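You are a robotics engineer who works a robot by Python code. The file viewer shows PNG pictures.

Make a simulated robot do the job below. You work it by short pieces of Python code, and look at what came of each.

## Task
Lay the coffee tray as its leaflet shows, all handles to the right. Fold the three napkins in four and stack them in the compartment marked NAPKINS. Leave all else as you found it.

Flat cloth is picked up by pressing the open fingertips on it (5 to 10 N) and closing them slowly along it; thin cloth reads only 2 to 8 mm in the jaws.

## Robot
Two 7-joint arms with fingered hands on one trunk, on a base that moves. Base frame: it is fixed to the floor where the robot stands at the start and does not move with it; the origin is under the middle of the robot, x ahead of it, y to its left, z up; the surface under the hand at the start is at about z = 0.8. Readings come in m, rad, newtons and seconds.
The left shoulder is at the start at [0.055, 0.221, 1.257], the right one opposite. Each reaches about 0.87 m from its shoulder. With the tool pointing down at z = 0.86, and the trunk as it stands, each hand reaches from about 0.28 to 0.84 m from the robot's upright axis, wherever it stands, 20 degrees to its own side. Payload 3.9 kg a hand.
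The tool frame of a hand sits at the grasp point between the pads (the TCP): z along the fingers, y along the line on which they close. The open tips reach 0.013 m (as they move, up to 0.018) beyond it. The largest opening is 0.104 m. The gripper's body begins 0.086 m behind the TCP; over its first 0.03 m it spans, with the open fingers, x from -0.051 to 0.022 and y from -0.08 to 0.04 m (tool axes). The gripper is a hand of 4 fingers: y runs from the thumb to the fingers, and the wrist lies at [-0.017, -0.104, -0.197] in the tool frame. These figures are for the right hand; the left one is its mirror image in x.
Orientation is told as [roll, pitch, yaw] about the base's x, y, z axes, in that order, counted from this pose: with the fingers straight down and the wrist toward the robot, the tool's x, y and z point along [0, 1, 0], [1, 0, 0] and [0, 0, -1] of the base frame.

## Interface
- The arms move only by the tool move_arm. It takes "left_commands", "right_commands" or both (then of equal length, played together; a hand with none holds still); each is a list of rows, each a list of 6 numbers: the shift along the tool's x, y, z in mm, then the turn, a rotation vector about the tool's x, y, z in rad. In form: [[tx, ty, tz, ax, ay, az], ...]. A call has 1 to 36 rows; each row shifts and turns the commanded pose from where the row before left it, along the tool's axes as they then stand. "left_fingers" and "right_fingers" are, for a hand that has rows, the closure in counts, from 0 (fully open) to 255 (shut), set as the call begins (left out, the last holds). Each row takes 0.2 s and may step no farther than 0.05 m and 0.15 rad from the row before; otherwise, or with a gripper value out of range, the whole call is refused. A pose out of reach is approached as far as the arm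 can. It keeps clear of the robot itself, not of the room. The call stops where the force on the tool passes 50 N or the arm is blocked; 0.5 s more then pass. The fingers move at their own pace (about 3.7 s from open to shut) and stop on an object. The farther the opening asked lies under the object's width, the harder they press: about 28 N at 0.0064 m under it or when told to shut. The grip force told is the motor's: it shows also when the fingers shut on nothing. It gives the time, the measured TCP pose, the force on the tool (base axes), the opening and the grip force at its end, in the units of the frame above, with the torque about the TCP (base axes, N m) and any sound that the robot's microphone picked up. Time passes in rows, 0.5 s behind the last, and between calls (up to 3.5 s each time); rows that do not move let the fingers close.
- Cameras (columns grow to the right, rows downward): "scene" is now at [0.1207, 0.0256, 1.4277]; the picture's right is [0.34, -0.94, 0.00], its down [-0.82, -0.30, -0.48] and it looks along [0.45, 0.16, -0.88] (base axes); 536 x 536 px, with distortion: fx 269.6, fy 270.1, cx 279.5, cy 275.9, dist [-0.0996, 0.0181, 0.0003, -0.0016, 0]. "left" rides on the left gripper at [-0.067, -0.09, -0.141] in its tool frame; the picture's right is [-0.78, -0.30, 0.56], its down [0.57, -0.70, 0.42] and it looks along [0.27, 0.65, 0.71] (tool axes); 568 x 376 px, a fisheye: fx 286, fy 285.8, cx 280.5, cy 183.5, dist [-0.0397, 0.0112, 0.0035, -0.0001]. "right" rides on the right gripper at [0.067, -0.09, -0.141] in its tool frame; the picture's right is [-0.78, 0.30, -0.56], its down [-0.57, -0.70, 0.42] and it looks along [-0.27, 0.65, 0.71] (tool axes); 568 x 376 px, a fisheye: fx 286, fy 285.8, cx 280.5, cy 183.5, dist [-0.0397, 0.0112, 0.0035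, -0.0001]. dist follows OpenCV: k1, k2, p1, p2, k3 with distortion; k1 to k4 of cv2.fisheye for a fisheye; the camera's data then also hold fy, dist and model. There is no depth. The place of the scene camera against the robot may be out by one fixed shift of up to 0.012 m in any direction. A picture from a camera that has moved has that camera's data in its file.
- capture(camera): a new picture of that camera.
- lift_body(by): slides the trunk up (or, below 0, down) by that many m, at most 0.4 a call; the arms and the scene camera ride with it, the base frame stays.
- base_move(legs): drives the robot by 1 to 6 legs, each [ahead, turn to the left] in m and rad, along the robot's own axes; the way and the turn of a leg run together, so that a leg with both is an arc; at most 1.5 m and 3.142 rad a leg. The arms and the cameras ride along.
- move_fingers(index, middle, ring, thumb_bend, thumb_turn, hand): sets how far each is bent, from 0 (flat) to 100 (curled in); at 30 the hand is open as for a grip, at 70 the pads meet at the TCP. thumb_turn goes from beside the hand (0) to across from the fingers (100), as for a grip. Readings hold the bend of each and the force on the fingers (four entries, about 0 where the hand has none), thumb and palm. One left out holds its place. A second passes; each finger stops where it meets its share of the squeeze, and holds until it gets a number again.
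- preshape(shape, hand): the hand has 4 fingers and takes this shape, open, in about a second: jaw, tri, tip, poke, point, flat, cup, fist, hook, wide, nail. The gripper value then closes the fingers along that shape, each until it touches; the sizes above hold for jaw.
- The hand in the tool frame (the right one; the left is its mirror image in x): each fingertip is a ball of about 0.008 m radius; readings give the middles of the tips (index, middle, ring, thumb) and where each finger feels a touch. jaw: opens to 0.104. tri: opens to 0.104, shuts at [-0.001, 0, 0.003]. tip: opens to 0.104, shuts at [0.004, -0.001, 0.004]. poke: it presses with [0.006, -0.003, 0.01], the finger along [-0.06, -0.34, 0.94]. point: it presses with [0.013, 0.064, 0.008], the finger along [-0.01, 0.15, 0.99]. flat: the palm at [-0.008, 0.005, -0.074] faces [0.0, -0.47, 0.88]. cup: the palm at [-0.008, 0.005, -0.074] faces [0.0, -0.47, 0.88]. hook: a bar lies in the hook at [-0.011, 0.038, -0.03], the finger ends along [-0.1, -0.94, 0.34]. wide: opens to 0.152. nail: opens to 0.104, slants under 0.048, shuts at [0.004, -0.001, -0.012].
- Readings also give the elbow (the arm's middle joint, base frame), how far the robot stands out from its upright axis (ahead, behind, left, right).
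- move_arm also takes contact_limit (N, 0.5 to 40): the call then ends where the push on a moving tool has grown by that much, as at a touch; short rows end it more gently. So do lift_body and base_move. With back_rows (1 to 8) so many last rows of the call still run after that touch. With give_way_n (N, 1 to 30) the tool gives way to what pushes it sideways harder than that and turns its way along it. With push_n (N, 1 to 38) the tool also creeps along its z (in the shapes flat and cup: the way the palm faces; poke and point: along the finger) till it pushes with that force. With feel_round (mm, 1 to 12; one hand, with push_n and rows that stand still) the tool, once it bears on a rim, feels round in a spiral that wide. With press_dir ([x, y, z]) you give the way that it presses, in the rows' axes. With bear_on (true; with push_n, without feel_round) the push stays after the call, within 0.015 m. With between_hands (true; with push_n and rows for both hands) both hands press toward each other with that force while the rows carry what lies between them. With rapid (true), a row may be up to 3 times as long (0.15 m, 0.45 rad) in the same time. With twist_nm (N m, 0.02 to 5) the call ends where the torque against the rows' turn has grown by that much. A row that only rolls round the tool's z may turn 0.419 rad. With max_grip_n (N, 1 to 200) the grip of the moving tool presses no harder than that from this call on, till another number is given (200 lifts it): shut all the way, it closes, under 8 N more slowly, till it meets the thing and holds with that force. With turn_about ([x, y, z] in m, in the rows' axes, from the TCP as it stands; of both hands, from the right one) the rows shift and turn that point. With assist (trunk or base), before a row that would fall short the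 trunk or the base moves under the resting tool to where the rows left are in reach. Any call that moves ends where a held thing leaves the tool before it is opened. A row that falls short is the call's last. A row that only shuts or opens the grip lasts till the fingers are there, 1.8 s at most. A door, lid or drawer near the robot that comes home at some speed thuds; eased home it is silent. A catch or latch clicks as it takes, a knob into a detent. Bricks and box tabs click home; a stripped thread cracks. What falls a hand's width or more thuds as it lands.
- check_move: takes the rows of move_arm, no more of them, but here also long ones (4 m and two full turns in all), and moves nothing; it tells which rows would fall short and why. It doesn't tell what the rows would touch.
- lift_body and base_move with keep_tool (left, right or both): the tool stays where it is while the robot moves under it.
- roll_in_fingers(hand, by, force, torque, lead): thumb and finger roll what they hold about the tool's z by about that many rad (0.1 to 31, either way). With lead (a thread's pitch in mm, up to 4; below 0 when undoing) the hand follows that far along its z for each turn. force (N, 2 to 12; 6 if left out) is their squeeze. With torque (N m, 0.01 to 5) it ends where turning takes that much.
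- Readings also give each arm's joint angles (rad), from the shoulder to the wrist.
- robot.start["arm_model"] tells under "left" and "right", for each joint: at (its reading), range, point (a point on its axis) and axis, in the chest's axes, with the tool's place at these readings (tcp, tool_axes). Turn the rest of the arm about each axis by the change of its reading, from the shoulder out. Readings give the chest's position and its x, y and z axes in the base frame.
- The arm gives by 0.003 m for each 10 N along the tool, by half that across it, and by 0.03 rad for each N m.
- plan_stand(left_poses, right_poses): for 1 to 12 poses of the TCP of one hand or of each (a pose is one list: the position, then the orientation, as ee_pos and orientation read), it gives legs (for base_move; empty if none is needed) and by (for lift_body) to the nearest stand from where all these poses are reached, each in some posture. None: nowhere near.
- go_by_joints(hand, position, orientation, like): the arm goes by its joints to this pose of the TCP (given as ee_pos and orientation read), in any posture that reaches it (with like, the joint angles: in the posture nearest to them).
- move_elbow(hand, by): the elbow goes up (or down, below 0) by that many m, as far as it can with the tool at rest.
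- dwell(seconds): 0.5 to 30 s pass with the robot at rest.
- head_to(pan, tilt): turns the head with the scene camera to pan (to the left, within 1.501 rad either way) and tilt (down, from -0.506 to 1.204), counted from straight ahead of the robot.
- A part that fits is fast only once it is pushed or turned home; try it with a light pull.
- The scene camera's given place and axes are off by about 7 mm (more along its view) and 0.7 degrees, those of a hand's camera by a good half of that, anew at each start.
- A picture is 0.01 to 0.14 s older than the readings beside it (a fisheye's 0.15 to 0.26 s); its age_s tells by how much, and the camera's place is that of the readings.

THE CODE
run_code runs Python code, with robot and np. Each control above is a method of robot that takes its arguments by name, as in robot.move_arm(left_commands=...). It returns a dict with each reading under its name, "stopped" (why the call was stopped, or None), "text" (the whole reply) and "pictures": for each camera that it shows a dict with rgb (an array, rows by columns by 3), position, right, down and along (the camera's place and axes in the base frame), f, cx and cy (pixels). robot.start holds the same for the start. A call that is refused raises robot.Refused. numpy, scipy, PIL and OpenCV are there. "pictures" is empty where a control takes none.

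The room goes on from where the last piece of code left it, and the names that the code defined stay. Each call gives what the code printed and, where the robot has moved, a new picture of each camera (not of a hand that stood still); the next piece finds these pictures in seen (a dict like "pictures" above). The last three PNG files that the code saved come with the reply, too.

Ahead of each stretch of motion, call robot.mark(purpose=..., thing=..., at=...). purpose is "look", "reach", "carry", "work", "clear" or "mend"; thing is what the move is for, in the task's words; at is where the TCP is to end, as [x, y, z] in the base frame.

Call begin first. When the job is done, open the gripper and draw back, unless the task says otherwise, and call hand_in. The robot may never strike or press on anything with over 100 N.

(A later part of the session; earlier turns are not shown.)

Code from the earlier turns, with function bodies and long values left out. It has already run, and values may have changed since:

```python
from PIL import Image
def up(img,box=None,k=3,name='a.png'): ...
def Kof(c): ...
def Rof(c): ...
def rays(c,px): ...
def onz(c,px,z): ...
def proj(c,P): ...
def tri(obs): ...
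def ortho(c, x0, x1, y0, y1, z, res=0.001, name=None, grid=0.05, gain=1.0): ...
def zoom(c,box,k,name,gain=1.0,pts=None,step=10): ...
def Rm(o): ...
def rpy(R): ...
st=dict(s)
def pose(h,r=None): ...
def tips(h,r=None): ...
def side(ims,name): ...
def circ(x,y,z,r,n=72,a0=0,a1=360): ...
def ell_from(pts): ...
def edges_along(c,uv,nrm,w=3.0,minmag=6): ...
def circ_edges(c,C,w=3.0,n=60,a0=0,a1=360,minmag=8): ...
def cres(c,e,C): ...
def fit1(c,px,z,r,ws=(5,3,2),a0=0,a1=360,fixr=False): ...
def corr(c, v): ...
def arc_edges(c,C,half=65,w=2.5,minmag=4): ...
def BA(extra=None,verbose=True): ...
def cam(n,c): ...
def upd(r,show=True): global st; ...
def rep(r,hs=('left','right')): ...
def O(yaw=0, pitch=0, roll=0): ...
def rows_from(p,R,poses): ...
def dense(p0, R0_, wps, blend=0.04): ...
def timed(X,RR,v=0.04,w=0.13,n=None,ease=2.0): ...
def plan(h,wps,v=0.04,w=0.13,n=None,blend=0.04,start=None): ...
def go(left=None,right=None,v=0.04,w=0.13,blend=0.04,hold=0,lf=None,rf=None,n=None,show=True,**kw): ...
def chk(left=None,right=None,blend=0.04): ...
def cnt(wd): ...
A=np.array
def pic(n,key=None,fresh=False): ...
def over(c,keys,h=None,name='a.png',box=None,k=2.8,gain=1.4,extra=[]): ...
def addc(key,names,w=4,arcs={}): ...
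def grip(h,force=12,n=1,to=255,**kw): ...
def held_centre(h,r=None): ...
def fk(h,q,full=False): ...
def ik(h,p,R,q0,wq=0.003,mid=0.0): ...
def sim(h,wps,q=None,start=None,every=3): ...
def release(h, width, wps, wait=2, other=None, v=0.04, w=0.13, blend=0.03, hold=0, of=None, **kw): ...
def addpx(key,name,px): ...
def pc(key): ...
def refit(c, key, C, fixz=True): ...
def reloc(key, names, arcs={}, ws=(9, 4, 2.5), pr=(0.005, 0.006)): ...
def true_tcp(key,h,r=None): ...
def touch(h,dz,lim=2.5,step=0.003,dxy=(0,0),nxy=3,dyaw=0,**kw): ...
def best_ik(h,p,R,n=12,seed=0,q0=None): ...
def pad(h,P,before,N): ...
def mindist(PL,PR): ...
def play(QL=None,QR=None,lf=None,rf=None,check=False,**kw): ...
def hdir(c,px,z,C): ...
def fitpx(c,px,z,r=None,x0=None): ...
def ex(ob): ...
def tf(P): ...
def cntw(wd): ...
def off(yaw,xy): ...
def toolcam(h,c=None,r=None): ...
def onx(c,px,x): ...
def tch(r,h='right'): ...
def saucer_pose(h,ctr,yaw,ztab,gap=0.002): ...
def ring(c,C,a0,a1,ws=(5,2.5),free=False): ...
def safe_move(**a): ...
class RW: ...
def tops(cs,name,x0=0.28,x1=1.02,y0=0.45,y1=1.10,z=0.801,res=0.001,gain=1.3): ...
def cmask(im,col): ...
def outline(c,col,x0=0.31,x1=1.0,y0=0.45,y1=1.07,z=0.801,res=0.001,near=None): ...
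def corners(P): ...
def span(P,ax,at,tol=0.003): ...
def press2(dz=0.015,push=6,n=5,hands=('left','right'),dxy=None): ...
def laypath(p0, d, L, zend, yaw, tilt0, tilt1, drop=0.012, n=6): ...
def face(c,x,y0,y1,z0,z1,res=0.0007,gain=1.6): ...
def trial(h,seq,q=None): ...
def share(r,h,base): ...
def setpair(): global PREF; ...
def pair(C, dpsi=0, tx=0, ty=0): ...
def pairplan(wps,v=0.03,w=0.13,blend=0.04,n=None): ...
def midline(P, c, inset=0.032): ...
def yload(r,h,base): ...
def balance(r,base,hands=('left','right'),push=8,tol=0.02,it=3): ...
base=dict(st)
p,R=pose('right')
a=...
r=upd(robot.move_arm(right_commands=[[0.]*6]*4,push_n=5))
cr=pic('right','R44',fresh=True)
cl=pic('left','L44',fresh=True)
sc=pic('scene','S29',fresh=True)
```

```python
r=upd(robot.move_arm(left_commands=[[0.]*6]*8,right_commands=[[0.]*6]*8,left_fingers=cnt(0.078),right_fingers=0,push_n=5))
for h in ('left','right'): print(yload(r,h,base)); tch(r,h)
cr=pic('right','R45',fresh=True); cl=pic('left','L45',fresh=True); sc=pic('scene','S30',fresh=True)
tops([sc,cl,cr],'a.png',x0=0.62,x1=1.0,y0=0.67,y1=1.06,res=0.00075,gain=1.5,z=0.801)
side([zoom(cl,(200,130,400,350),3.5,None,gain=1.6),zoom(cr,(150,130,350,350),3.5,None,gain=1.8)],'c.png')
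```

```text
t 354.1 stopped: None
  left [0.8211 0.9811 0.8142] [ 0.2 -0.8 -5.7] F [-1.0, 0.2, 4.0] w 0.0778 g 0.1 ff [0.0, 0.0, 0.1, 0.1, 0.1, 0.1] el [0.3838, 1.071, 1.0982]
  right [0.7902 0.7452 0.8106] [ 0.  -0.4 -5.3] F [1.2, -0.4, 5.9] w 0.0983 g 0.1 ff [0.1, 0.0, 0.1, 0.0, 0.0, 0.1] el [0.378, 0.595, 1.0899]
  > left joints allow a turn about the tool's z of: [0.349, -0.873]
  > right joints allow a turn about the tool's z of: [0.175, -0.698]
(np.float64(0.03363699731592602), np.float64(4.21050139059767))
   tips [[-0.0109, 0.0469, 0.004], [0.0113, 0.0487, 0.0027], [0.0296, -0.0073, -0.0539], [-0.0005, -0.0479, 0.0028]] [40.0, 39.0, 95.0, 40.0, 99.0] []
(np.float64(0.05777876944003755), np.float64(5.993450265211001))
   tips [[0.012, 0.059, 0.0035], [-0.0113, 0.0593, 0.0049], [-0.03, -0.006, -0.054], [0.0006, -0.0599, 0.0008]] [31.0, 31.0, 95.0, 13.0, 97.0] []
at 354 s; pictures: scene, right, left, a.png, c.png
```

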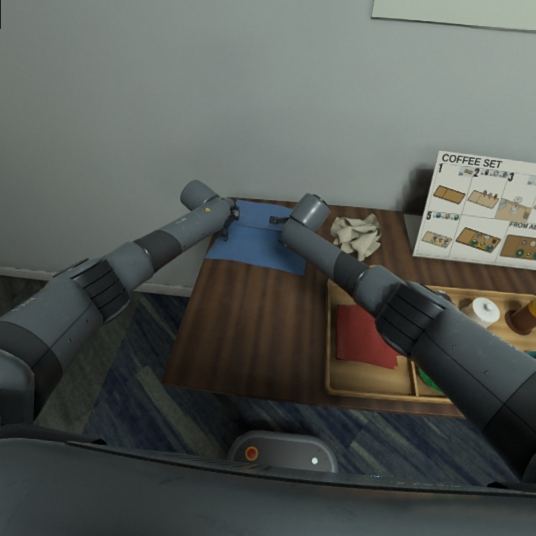

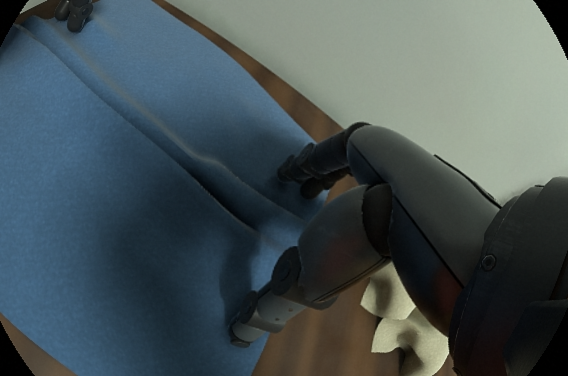

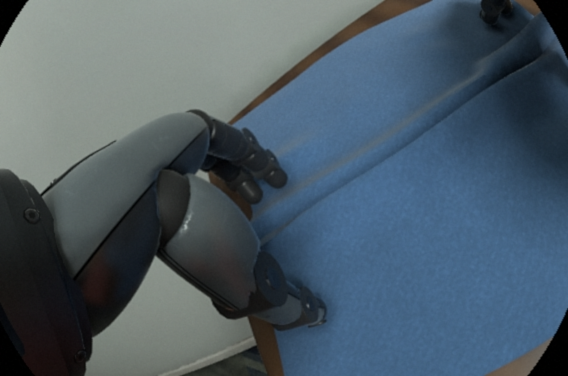

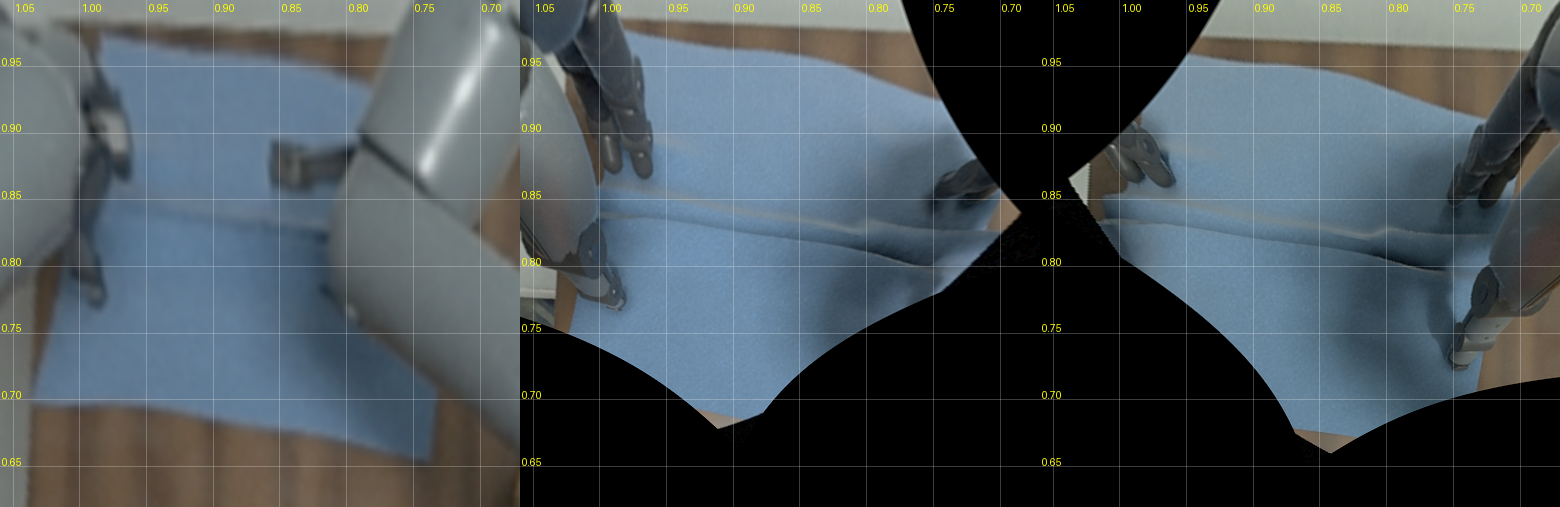

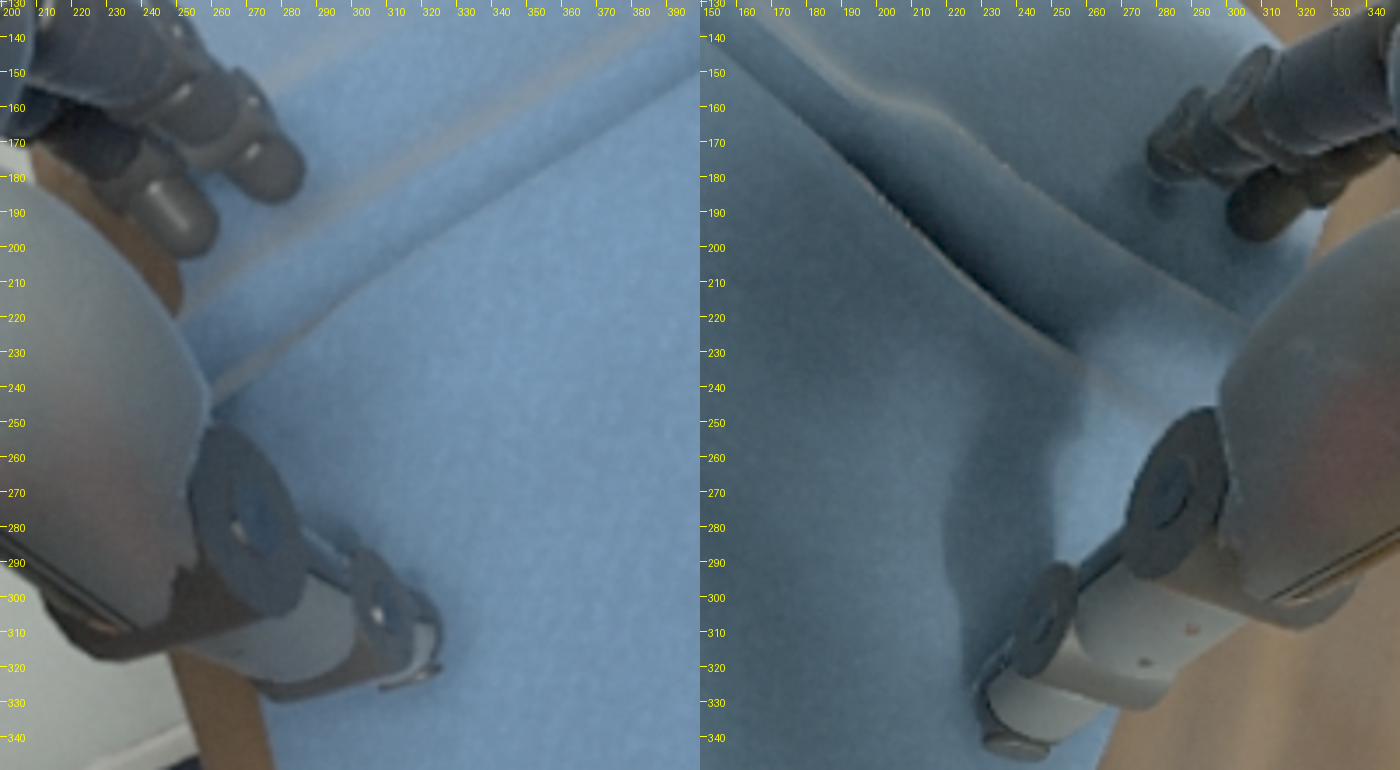

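```python
pl,Rl=pose('left'); pr,Rr=pose('right')
RL=O(-9,-1.0); RR_=O(-9,-0.2)
wl=[(pl+[0,0,0.022],Rl),(A([0.834,0.968,0.836]),RL),(A([0.834,0.968,0.826]),RL)]
wr=[(pr+[0,0,0.026],Rr),(A([0.797,0.757,0.836]),RR_),(A([0.797,0.757,0.824]),RR_)]
r=go(left=[(pl+[0,0,0.012],Rl)],right=[(pr+[0,0,0.014],Rr)],n=1,show=False)
r=go(left=wl,right=wr,n=8,lf=cnt(0.048),rf=cnt(0.052),blend=0.008)
base=dict(st)
r=press2(dz=0.008,push=6,n=4)
for h in ('left','right'): print(yload(r,h,base))
cr=pic('right','R46',fresh=True); cl=pic('left','L46',fresh=True); sc=pic('scene','S31',fresh=True)
tops([sc,cl,cr],'a.png',x0=0.62,x1=1.0,y0=0.67,y1=1.06,res=0.00075,gain=1.5,z=0.801)
side([zoom(cl,(200,130,400,350),3.5,None,gain=1.6),zoom(cr,(150,130,350,350),3.5,None,gain=1.8)],'c.png')
```

```text
t 357.8 stopped: None
  left [0.8347 0.9683 0.8263] [ 0.1 -0.7 -8.7] F [-0.4, 0.0, 0.2] w 0.0477 g 0.0 ff [0.1, 0.0, 0.1, 0.1, 0.1, 0.0] el [0.3959, 1.0579, 1.1078]
  right [0.7971 0.757  0.8244] [-0.1  0.  -8.7] F [0.3, -0.7, 0.2] w 0.0512 g 0.0 ff [0.0, 0.1, 0.0, 0.1, 0.1, 0.0] el [0.3861, 0.6109, 1.1069]
  > left joints allow a turn about the tool's z of: [0.175, -0.698]
  > right joints allow a turn about the tool's z of: [0.175, -0.698]
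t 359.3 stopped: None
  left [0.835  0.967  0.8154] [ 0.1 -1.  -8.7] F [0.4, -0.4, 7.1] w 0.0475 g 0.1 ff [0.1, 0.1, 0.0, 0.0, 0.1, 0.1] el [0.3978, 1.0468, 1.107]
  right [0.7966 0.7573 0.811 ] [-0.1  0.2 -8.7] F [0.2, -1.2, 4.8] w 0.0513 g 0.1 ff [0.0, 0.0, 0.0, 0.1, 0.1, 0.0] el [0.3839, 0.6339, 1.117]
  > left joints allow a turn about the tool's z of: [0.175, -0.698]
  > right joints allow a turn about the tool's z of: [0.0, -0.698]
   tips [[-0.0103, 0.0322, 0.0041], [0.0106, 0.0327, 0.0033], [0.0296, -0.0073, -0.0539], [0.0001, -0.0321, 0.0028]] [51.0, 51.0, 95.0, 53.0, 100.0] []
   tips [[0.01, 0.0329, 0.0039], [-0.0105, 0.0328, 0.003], [-0.03, -0.006, -0.054], [-0.0005, -0.0351, 0.0025]] [51.0, 50.0, 95.0, 50.0, 100.0] []
(np.float64(-0.039231169489150064), np.float64(6.885065593670012))
(np.float64(-0.03708095576756195), np.float64(4.598842690596757))
at 359 s; pictures: scene, right, left, a.png, c.png
```

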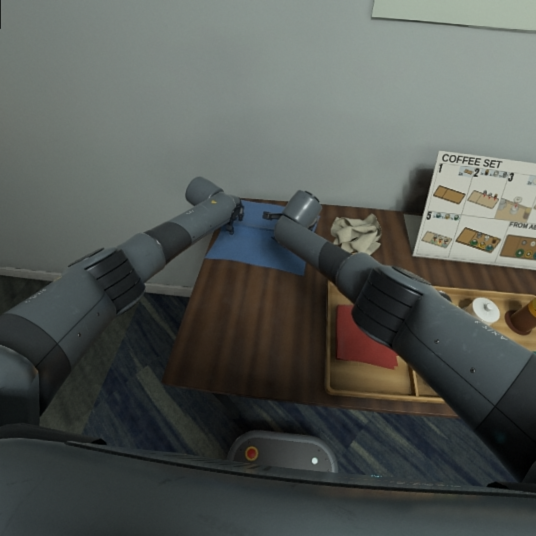

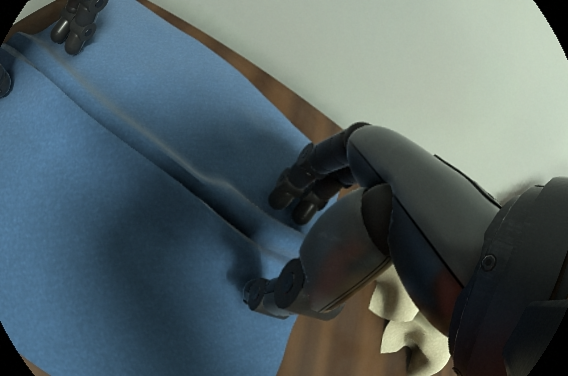

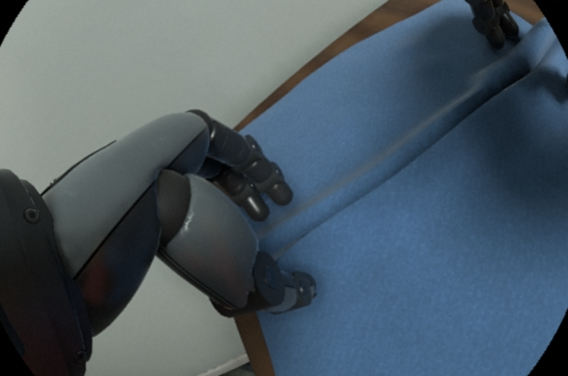

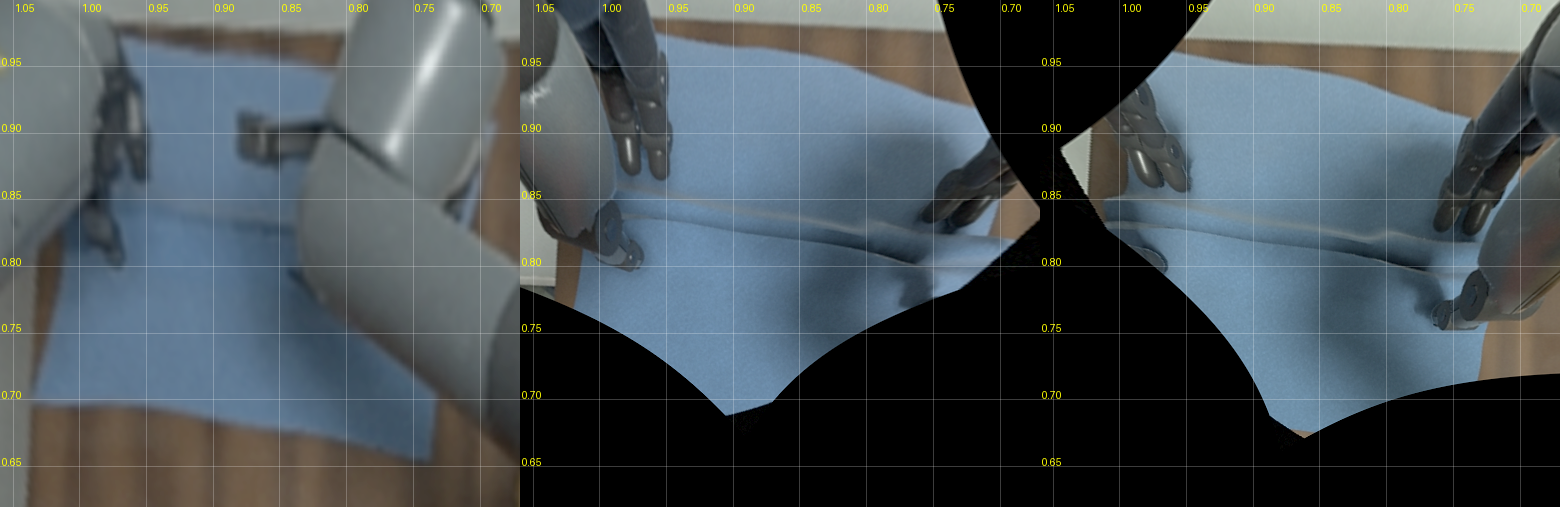

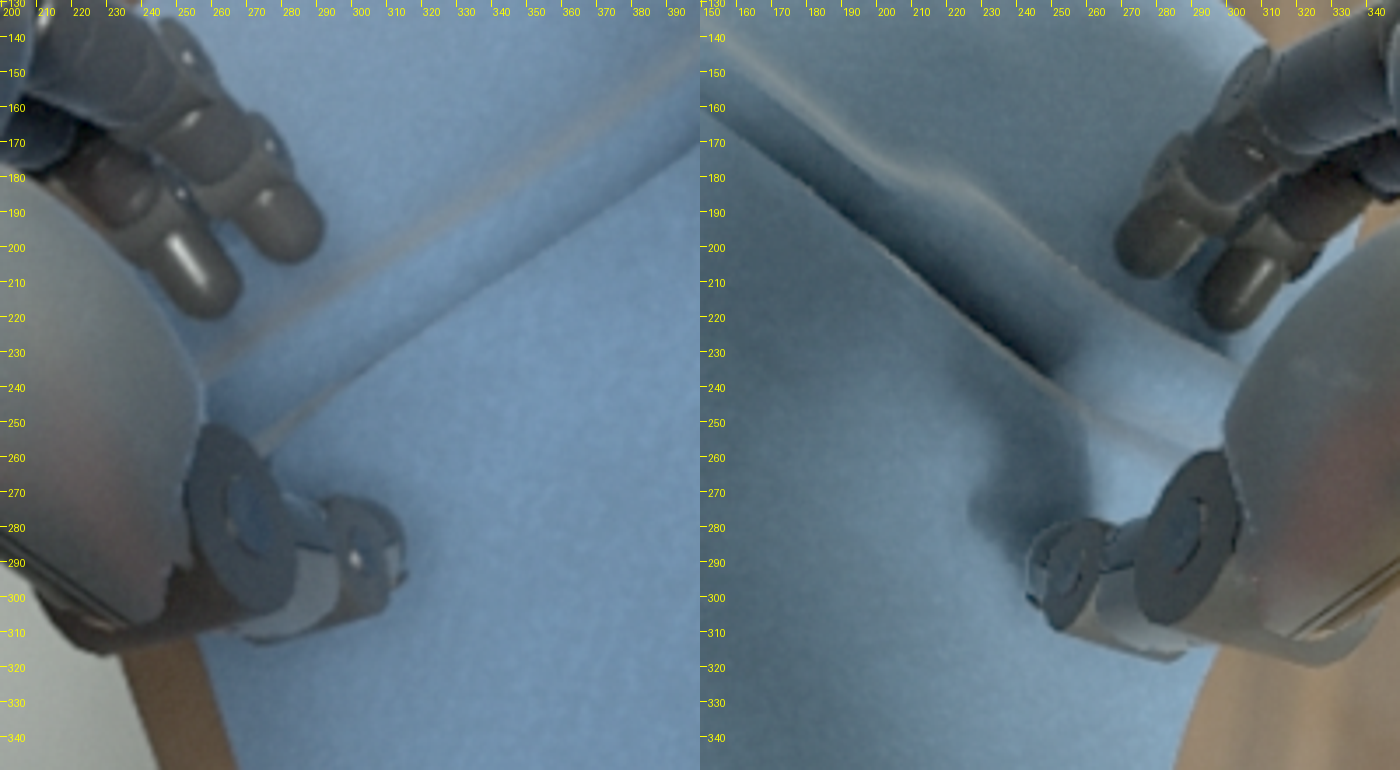

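```python
r=upd(robot.move_arm(left_commands=[[0,0,0,np.radians(0.35),0,0]]+[[0.]*6]*2,right_commands=[[0,0,0,np.radians(0.35),0,0]]+[[0.]*6]*2,push_n=6),False)
Y={h:yload(r,h,base) for h in ('left','right')}; print(Y)
def spreadrows(stroke,back,dp,n):
    return [[0,-1000*stroke*back/n,0,float(np.radians(dp/n)),0,0]]*n
if all(-0.032<y<0.02 for y,f in Y.values()):
    aL=spreadrows(0.028,0.5,-0.25,5)+[[0.]*6]*3; aR=spreadrows(0.038,0.3,-0.4,7)+[[0.]*6]
    r=upd(robot.move_arm(left_commands=aL,right_commands=aR,left_fingers=cnt(0.076),right_fingers=cnt(0.09),push_n=6))
    for h in ('left','right'): print(yload(r,h,base)); tch(r,h)
cr=pic('right','R47',fresh=True); cl=pic('left','L47',fresh=True); sc=pic('scene','S32',fresh=True)
tops([sc,cl,cr],'a.png',x0=0.60,x1=1.0,y0=0.67,y1=1.06,res=0.00075,gain=1.5,z=0.801)
```

```text
{'left': (np.float64(-0.03275857100072862), np.float64(5.483838526215779)), 'right': (np.float64(-0.04042566512767169), np.float64(6.099981855651162))}
at 360 s; pictures: scene, a.png
```

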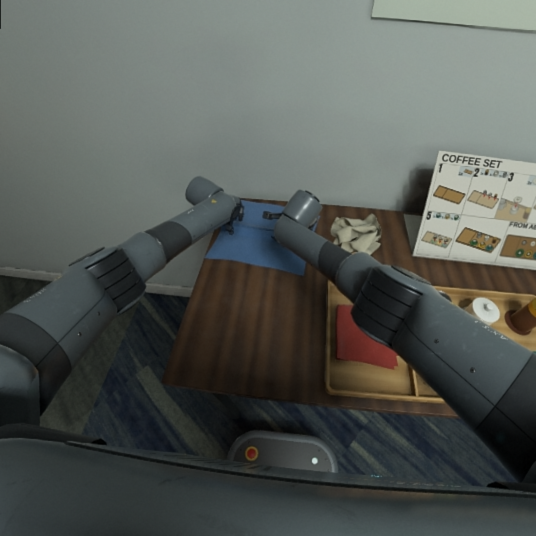

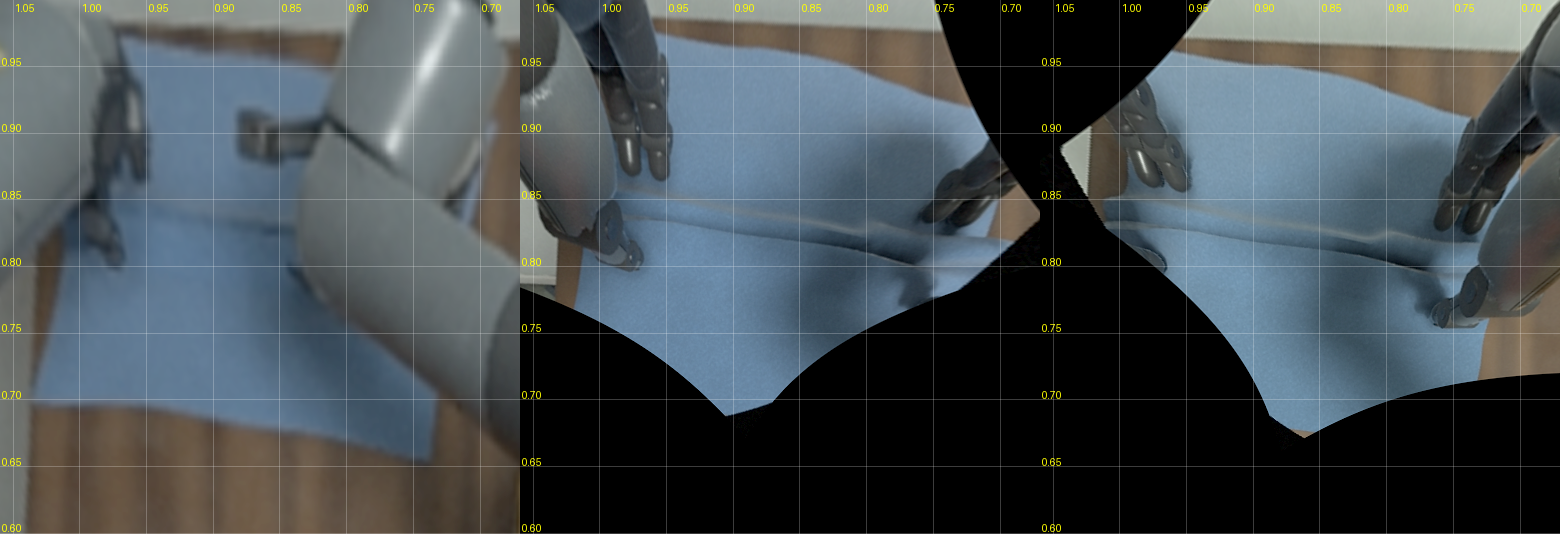

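```python
r=upd(robot.move_arm(left_commands=[[0,0,0,np.radians(0.22),0,0]]+[[0.]*6]*2,right_commands=[[0,0,0,np.radians(0.55),0,0]]+[[0.]*6]*2,push_n=6),False)
Y={h:yload(r,h,base) for h in ('left','right')}; print(Y); rep(r)
if all(-0.028<y<0.02 for y,f in Y.values()):
    aL=spreadrows(0.028,0.5,-0.25,5)+[[0.]*6]*3; aR=spreadrows(0.038,0.3,-0.4,7)+[[0.]*6]
    r=upd(robot.move_arm(left_commands=aL,right_commands=aR,left_fingers=cnt(0.076),right_fingers=cnt(0.09),push_n=6))
    for h in ('left','right'): print(yload(r,h,base)); tch(r,h)
cr=pic('right','R47',fresh=True); cl=pic('left','L47',fresh=True); sc=pic('scene','S32',fresh=True)
tops([sc,cl,cr],'a.png',x0=0.60,x1=1.0,y0=0.67,y1=1.06,res=0.00075,gain=1.5,z=0.801)
```

```text
{'left': (np.float64(-0.02078561465424792), np.float64(6.28776944380609)), 'right': (np.float64(0.01891327324092009), np.float64(6.895026355823292))}
t 361.5 stopped: None
  left [0.8349 0.9674 0.8151] [ 0.2 -0.7 -8.8] F [0.6, -0.5, 6.5] w 0.0488 g 0.0 ff [0.1, 0.0, 0.0, 0.0, 0.0, 0.0] el [0.3989, 1.0451, 1.1079]
  right [0.7972 0.758  0.8112] [-0.1  0.3 -8.6] F [-0.7, -0.4, 7.1] w 0.0517 g 0.0 ff [0.0, 0.1, 0.0, 0.0, 0.0, 0.0] el [0.384, 0.648, 1.126]
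  > left joints allow a turn about the tool's z of: [0.175, -0.698]
  > right joints allow a turn about the tool's z of: [0.0, -0.698]
t 363.7 stopped: None
  left [0.821  0.9697 0.8143] [ 0.1 -0.9 -8.8] F [0.4, -0.5, 5.2] w 0.0477 g 1.3 ff [0.0, 0.0, 0.0, 0.1, 1.4, 0.0] el [0.385, 1.0681, 1.0971]
  right [0.7872 0.7598 0.811 ] [-0.2 -0.3 -8.5] F [1.5, -0.8, 7.5] w 0.0891 g 0.1 ff [0.0, 0.1, 0.0, 0.1, 0.1, 0.0] el [0.38, 0.611, 1.099]
  > left joints allow a turn about the tool's z of: [0.349, -0.698]
  > right joints allow a turn about the tool's z of: [0.175, -0.873]
(np.float64(-0.0022753458202145987), np.float64(4.986217718989986))
   tips [[-0.0103, 0.0322, 0.0041], [0.0106, 0.0327, 0.0033], [0.03, -0.0074, -0.0581], [0.0004, -0.0312, 0.0026]] [51.0, 52.0, 98.0, 51.0, 100.0] ['left_touch: [-, -, -, [-0.0045, -0.0351, 0.0117]]']
(np.float64(0.06474791953059156), np.float64(7.294154467473721))
   tips [[0.0118, 0.0528, 0.0038], [-0.011, 0.0513, 0.0032], [-0.03, -0.006, -0.054], [-0.0004, -0.0541, 0.0028]] [35.0, 36.0, 95.0, 36.0, 98.0] []
at 364 s; pictures: scene, right, left, a.png
```

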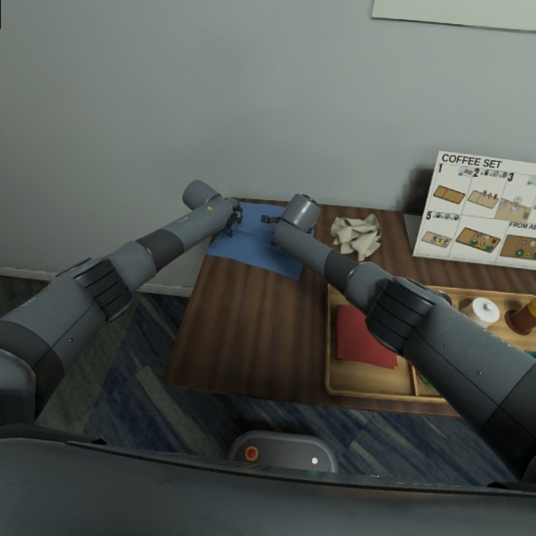

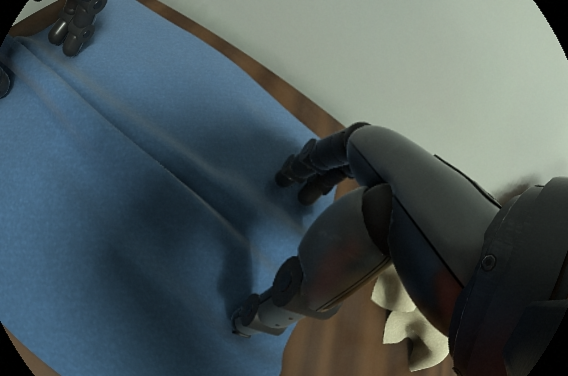

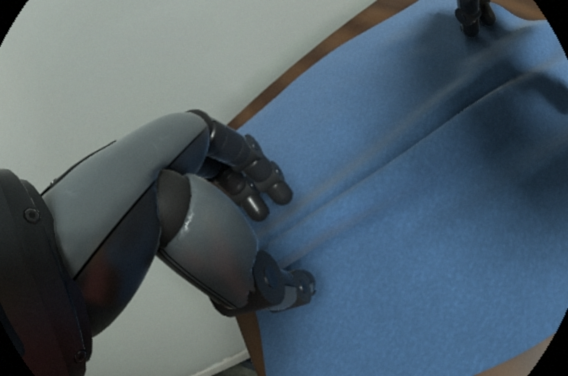

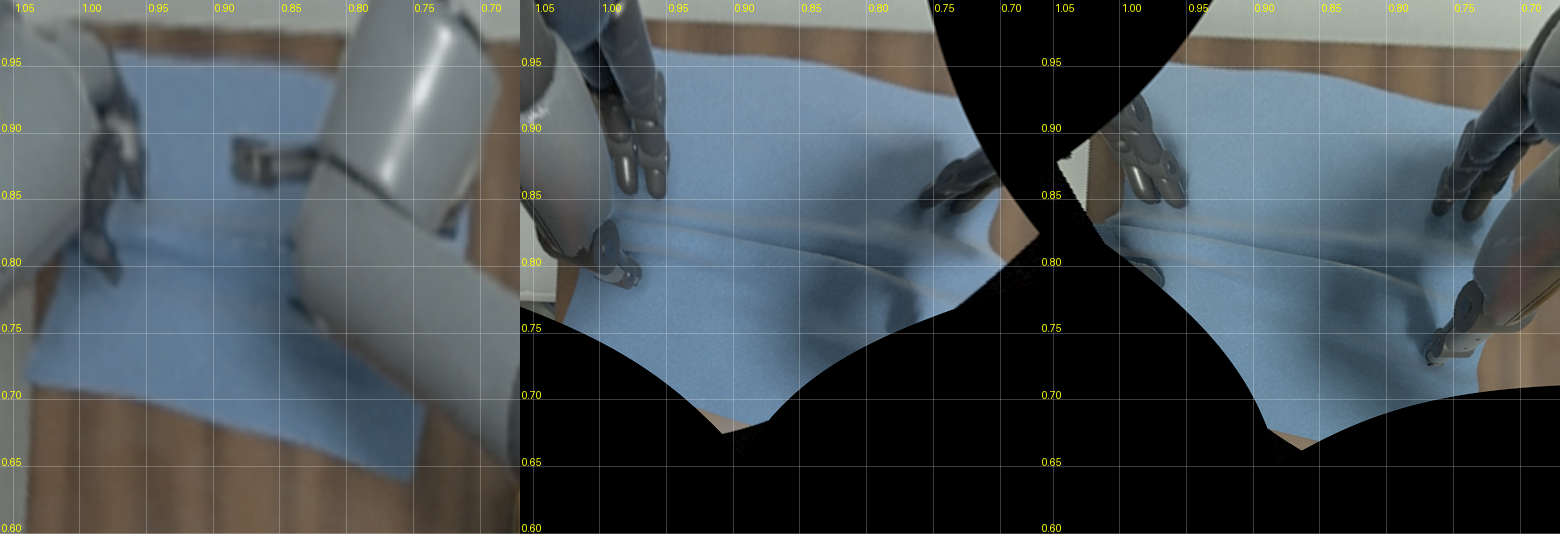

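```python
robot.mark(purpose='reach',thing='blue napkin, near corners',at=[0.695,0.89,0.813])
pl,Rl=pose('left'); pr,Rr=pose('right')
yb=-14.5; nb=A([np.cos(np.radians(yb)),np.sin(np.radians(yb))])
LPb=A([0.706,1.006])+nb*0.022; RPb=A([0.645,0.783])+nb*0.022
RL=O(yb,-0.7); RR_=O(yb,0.1)
wl=[(pl+[0,0,0.035],Rl),(A([*LPb,0.852]),RL),(A([*LPb,0.832]),RL)]
wr=[(pr+[0,0,0.035],Rr),(A([*RPb,0.852]),RR_),(A([*RPb,0.830]),RR_)]
r=go(left=wl,right=wr,n=9,lf=cnt(0.04),rf=cnt(0.04),blend=0.02)
cr=pic('right','R48',fresh=True); cl=pic('left','L48',fresh=True); sc=pic('scene','S33',fresh=True)
tops([sc,cl,cr],'a.png',x0=0.58,x1=1.0,y0=0.67,y1=1.06,res=0.00075,gain=1.5,z=0.801)
```

```text
t 365.1 stopped: stopped in row 4 (left hand): the held thing left the tool; the commanded pose is now the measured one
  left [0.8126 0.9737 0.8424] [ 0.  -0.4 -9.3] F [-0.1, -0.2, -0.1] w 0.0389 g 0.2 ff [0.0, 0.1, 0.1, 0.1, 0.1, 0.0] el [0.3751, 1.0949, 1.1]
  right [0.7696 0.7612 0.8406] [-0.2  0.6 -9.7] F [0.2, -0.5, -0.1] w 0.0405 g 0.1 ff [0.0, 0.0, 0.0, 0.0, 0.0, 0.1] el [0.3729, 0.576, 1.079]
  > left joints allow a turn about the tool's z of: [0.698, -0.698]
  > right joints allow a turn about the tool's z of: [0.524, -1.222]
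  > stopped in row 4 (left hand): the held thing left the tool; the commanded pose is now the measured one
at 365 s; pictures: scene, right, left, a.png
```

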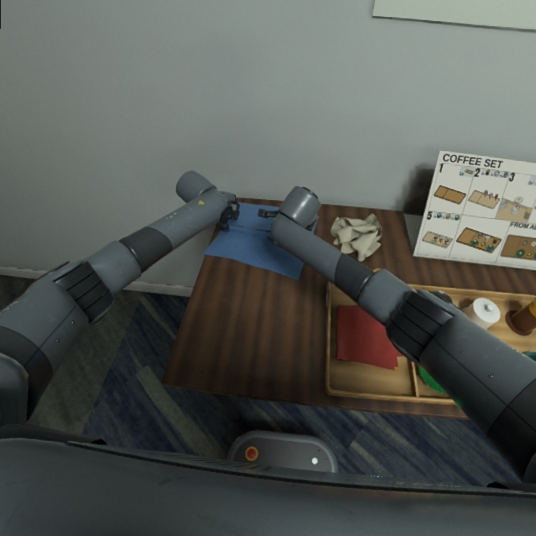

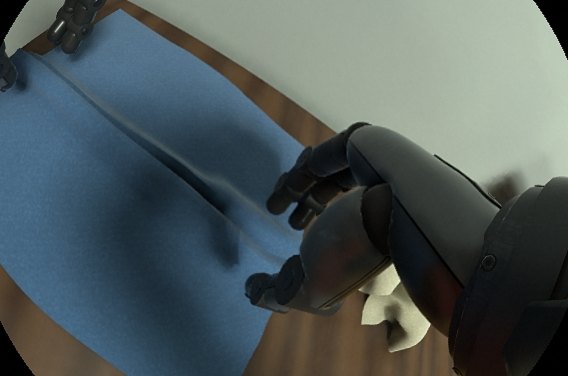

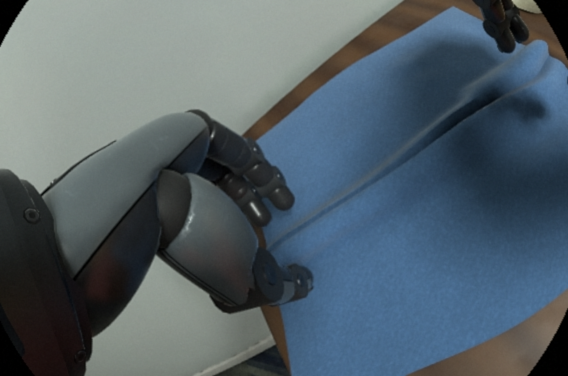

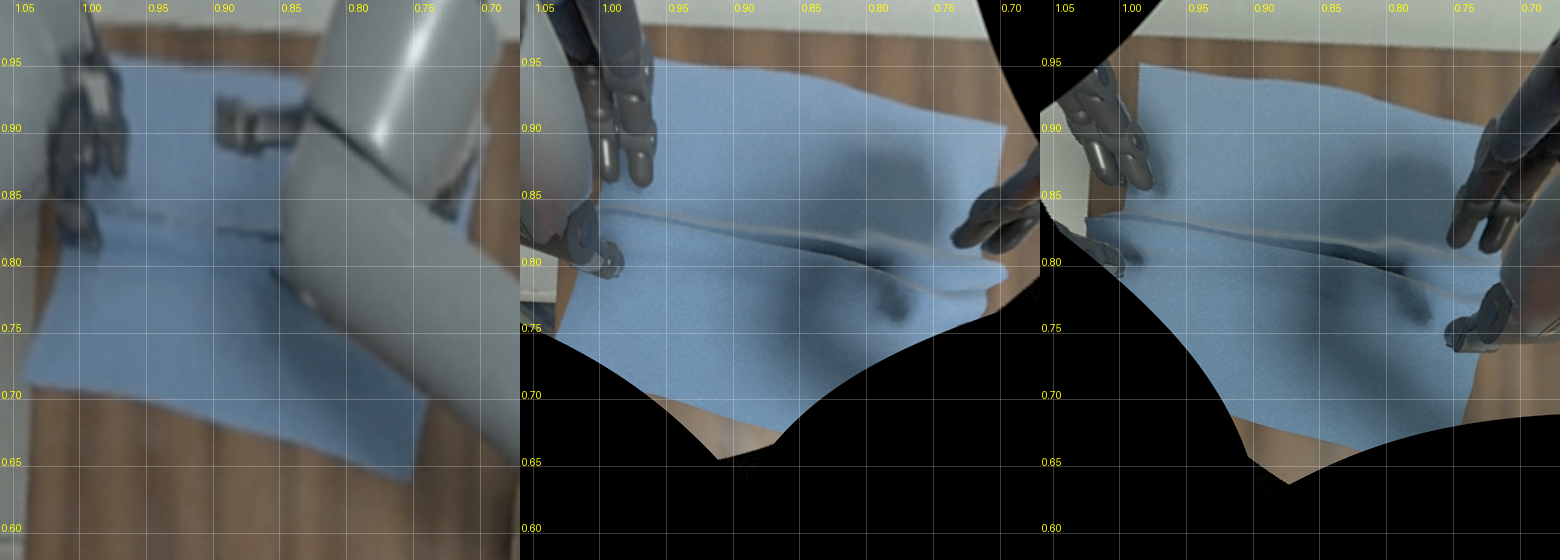

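```python
wl=[(A([*LPb,0.85]),RL),(A([*LPb,0.832]),RL)]
wr=[(A([*RPb,0.85]),RR_),(A([*RPb,0.830]),RR_)]
r=go(left=wl,right=wr,n=5,blend=0.015)
cr=pic('right','R48',fresh=True); cl=pic('left','L48',fresh=True); sc=pic('scene','S33',fresh=True)
ortho(cl,0.66,0.80,0.95,1.07,0.801,0.00025,'_l.png',grid=0.01,gain=1.6); ortho(cr,0.60,0.74,0.72,0.84,0.799,0.00025,'_r.png',grid=0.01,gain=1.6)
side([Image.open('_l.png'),Image.open('_r.png')],'a.png')
import os; os.remove('_l.png'); os.remove('_r.png')
for h in ('left','right'): p,R=pose(h); print((p+A(r[h+'_fingertips'])@R.T).round(4))
```

```text
t 366.8 stopped: None
  left [0.7267 1.0005 0.8329] [  0.3  -0.9 -14.6] F [0.0, -0.4, -0.2] w 0.0391 g 0.0 ff [0.0, 0.0, 0.0, 0.0, 0.1, 0.0] el [0.304, 1.1679, 1.0861]
  right [0.665  0.7778 0.8305] [  0.    0.  -14.8] F [0.3, -1.0, -0.1] w 0.0404 g 0.1 ff [0.0, 0.1, 0.0, 0.0, 0.0, 0.0] el [0.3239, 0.5322, 1.0289]
  > left joints allow a turn about the tool's z of: [1.222, -0.873]
  > right joints allow a turn about the tool's z of: [0.873, -2.269]
[[0.7516 0.9846 0.8295]
 [0.7554 1.0045 0.8291]
 [0.727  1.0315 0.8866]
 [0.6988 1.007  0.829 ]]
[[0.6952 0.7793 0.8262]
 [0.6892 0.7595 0.8263]
 [0.6505 0.7509 0.8831]
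 [0.6381 0.785  0.8275]]
at 367 s; pictures: scene, right, left, a.png
```

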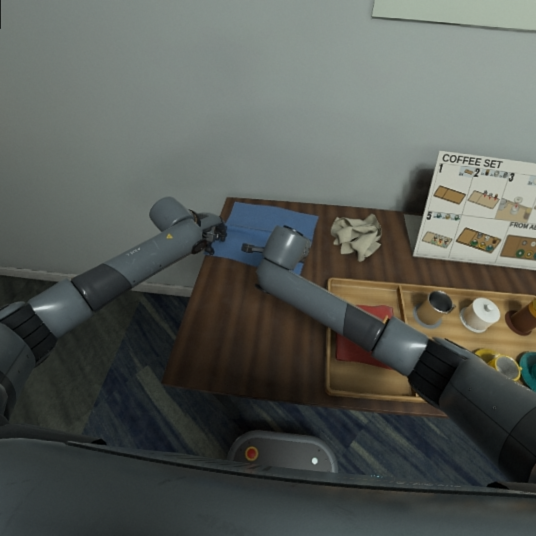

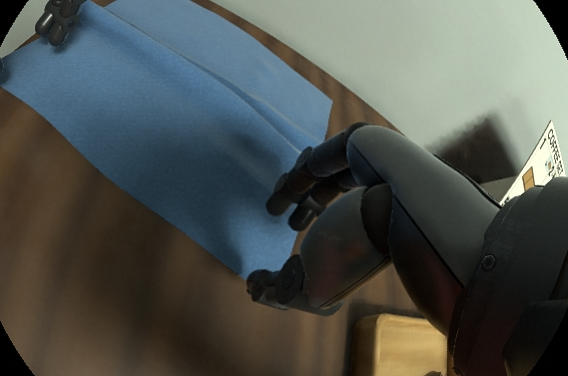

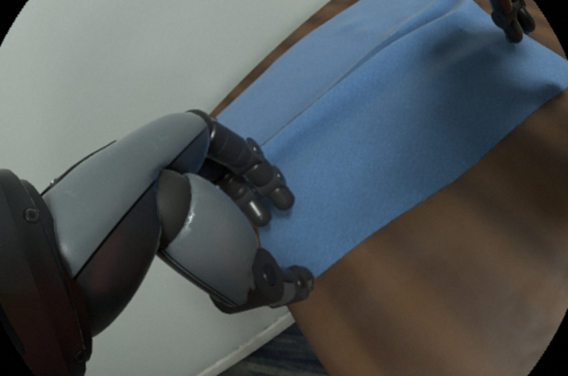

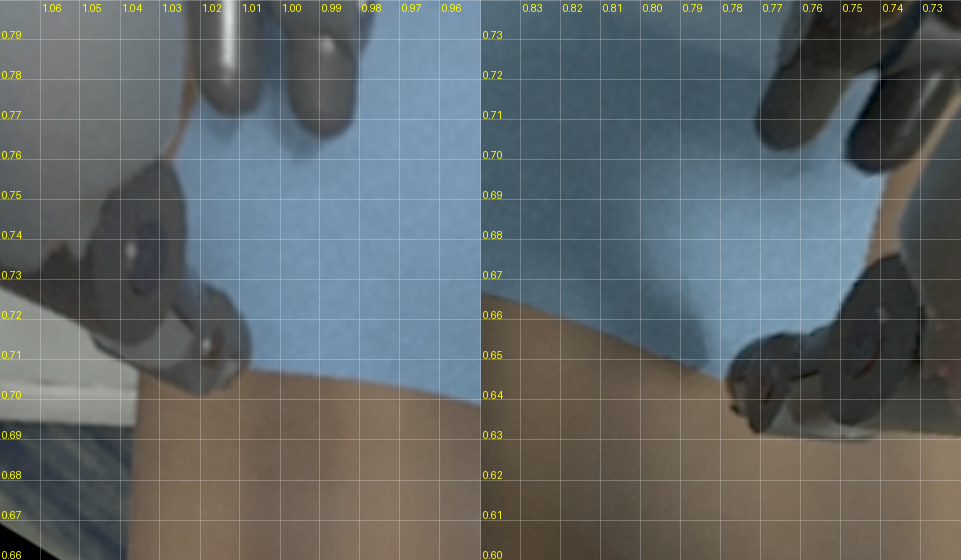

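```python
base=dict(st)
r=press2(dz=0.013,push=7,n=5,dxy={'left':nb*0.002,'right':nb*0.002})
r,Y=balance(r,base,push=7,tol=0.018); rep(r); tch(r,'left'); tch(r,'right')
```

```text
t 368.7 stopped: None
  left [0.7296 0.9994 0.8142] [  0.4  -0.9 -14.6] F [0.4, 0.6, 7.8] w 0.0394 g 0.0 ff [0.0, 0.0, 0.0, 0.0, 6.7, 0.1] el [0.3071, 1.1581, 1.0791]
  right [0.6678 0.7776 0.8132] [  0.2   0.1 -14.7] F [1.3, -1.0, 7.2] w 0.0394 g 0.0 ff [0.0, 0.0, 0.1, 0.1, 6.9, 0.0] el [0.3231, 0.5371, 1.0281]
  > left joints allow a turn about the tool's z of: [1.222, -0.873]
  > right joints allow a turn about the tool's z of: [0.873, -2.094]
   tips [[-0.0091, 0.028, 0.0038], [0.0111, 0.0267, 0.0043], [0.0304, -0.0067, -0.0536], [-0.0008, -0.0287, 0.0034]] [54.0, 55.0, 95.0, 55.0, 100.0] ['left_touch: [-, -, -, [-0.003, -0.0323, 0.0127]]']
   tips [[0.0091, 0.0288, 0.0043], [-0.0115, 0.0281, 0.0042], [-0.0297, -0.0072, -0.0526], [0.0001, -0.0278, 0.003]] [55.0, 55.0, 95.0, 56.0, 100.0] ['right_touch: [-, -, -, [0.0042, -0.0323, 0.013]]']
{'left': (np.float64(-0.0224), np.float64(8.0)), 'right': (np.float64(-0.026), np.float64(7.3))}
{'left': (np.float64(-0.0037), np.float64(7.2)), 'right': (np.float64(-0.0132), np.float64(7.7))}
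t 369.6 stopped: None
  left [0.7293 0.9995 0.8141] [  0.2  -0.8 -14.6] F [1.3, -0.1, 7.0] w 0.0406 g 0.1 ff [0.0, 0.1, 0.0, 0.1, 3.1, 0.0] el [0.307, 1.159, 1.0789]
  right [0.6682 0.7774 0.813 ] [  0.1  -0.3 -14.7] F [1.7, -0.7, 7.6] w 0.0405 g 0.0 ff [0.0, 0.0, 0.0, 0.0, 5.8, 0.0] el [0.3231, 0.5371, 1.0281]
  > left joints allow a turn about the tool's z of: [1.222, -0.873]
  > right joints allow a turn about the tool's z of: [0.873, -2.094]
   tips [[-0.0091, 0.028, 0.0038], [0.0109, 0.0284, 0.0038], [0.0304, -0.0067, -0.0536], [-0.0012, -0.029, 0.0028]] [54.0, 55.0, 95.0, 54.0, 100.0] ['left_touch: [-, -, -, [-0.0056, -0.0341, 0.0131]]']
   tips [[0.0091, 0.0288, 0.0043], [-0.0098, 0.0266, 0.0037], [-0.0297, -0.0072, -0.0526], [-0.0002, -0.0286, 0.0034]] [55.0, 55.0, 95.0, 54.0, 100.0] ['right_touch: [-, -, -, [0.0044, -0.0334, 0.0136]]']
at 370 s; pictures: scene, right, left
```

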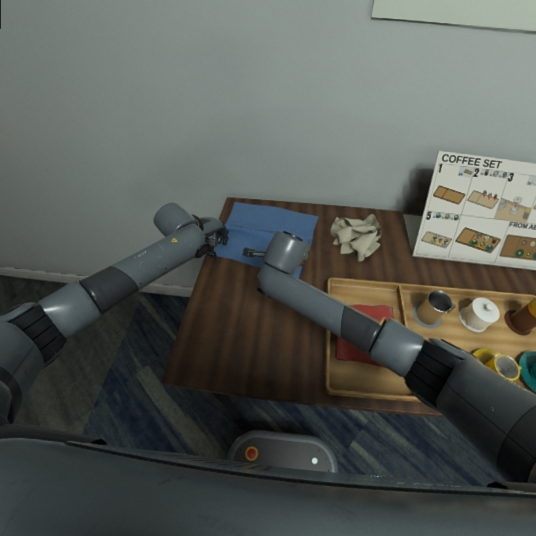

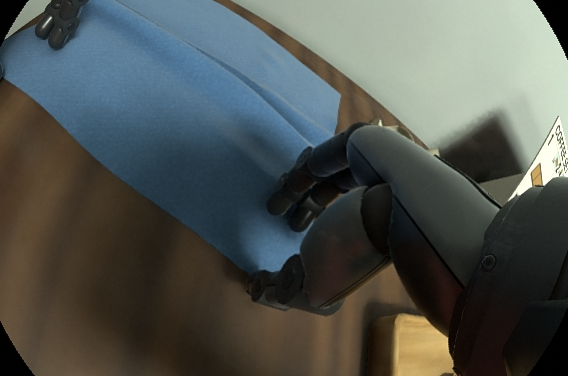

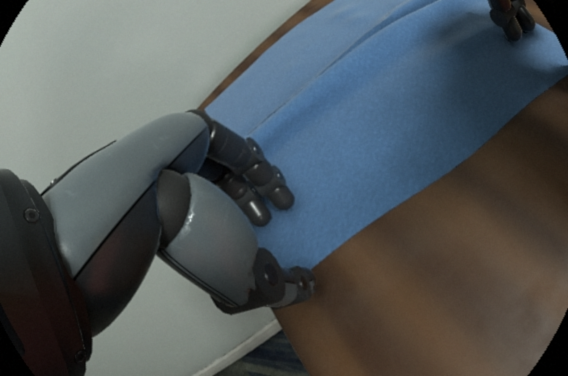

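```python
r=upd(robot.move_arm(left_commands=[[0.]*6]*3,right_commands=[[0,0,0,np.radians(0.12),0,0]]+[[0.]*6]*2,left_fingers=cnt(0.02),right_fingers=cnt(0.02),push_n=7,max_grip_n=7))
for h in ('left','right'): print(yload(r,h,base)); tch(r,h)
cr=pic('right','R49',fresh=True); cl=pic('left','L49',fresh=True)
side([zoom(cl,(200,150,400,330),3.5,None,gain=1.6),zoom(cr,(150,150,350,330),3.5,None,gain=1.8)],'c.png')
```

```text
t 370.7 stopped: None
  left [0.7291 0.9987 0.8136] [  0.1  -0.7 -14.6] F [0.3, -0.3, 6.6] w 0.0211 g 7.1 ff [0.1, 0.0, 0.0, 0.1, 0.6, 0.0] el [0.308, 1.1581, 1.0788]
  right [0.6681 0.7778 0.812 ] [  0.2   0.  -14.7] F [1.7, 0.3, 5.6] w 0.0216 g 7.1 ff [0.0, 0.1, 0.1, 0.1, 0.4, 0.0] el [0.3231, 0.5371, 1.0281]
  > left joints allow a turn about the tool's z of: [1.222, -0.873]
  > right joints allow a turn about the tool's z of: [0.873, -2.094]
(np.float64(-0.000867061299705756), np.float64(6.79596957919892))
   tips [[-0.0076, 0.016, 0.0032], [0.0111, 0.0159, 0.0027], [0.0305, -0.007, -0.0571], [-0.0011, -0.0147, 0.0019]] [65.0, 65.0, 97.0, 63.0, 100.0] ['left_touch: [-, -, -, [-0.0052, -0.0183, 0.0122]]']
(np.float64(0.018072709736871695), np.float64(5.69350588981549))
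   tips [[0.0079, 0.0152, 0.0021], [-0.0106, 0.0171, 0.0025], [-0.0307, -0.0076, -0.0574], [0.0012, -0.0131, 0.002]] [66.0, 64.0, 97.0, 63.0, 100.0] ['right_touch: [-, -, -, [0.0042, -0.0163, 0.0116]]']
at 371 s; pictures: scene, right, left, c.png
```

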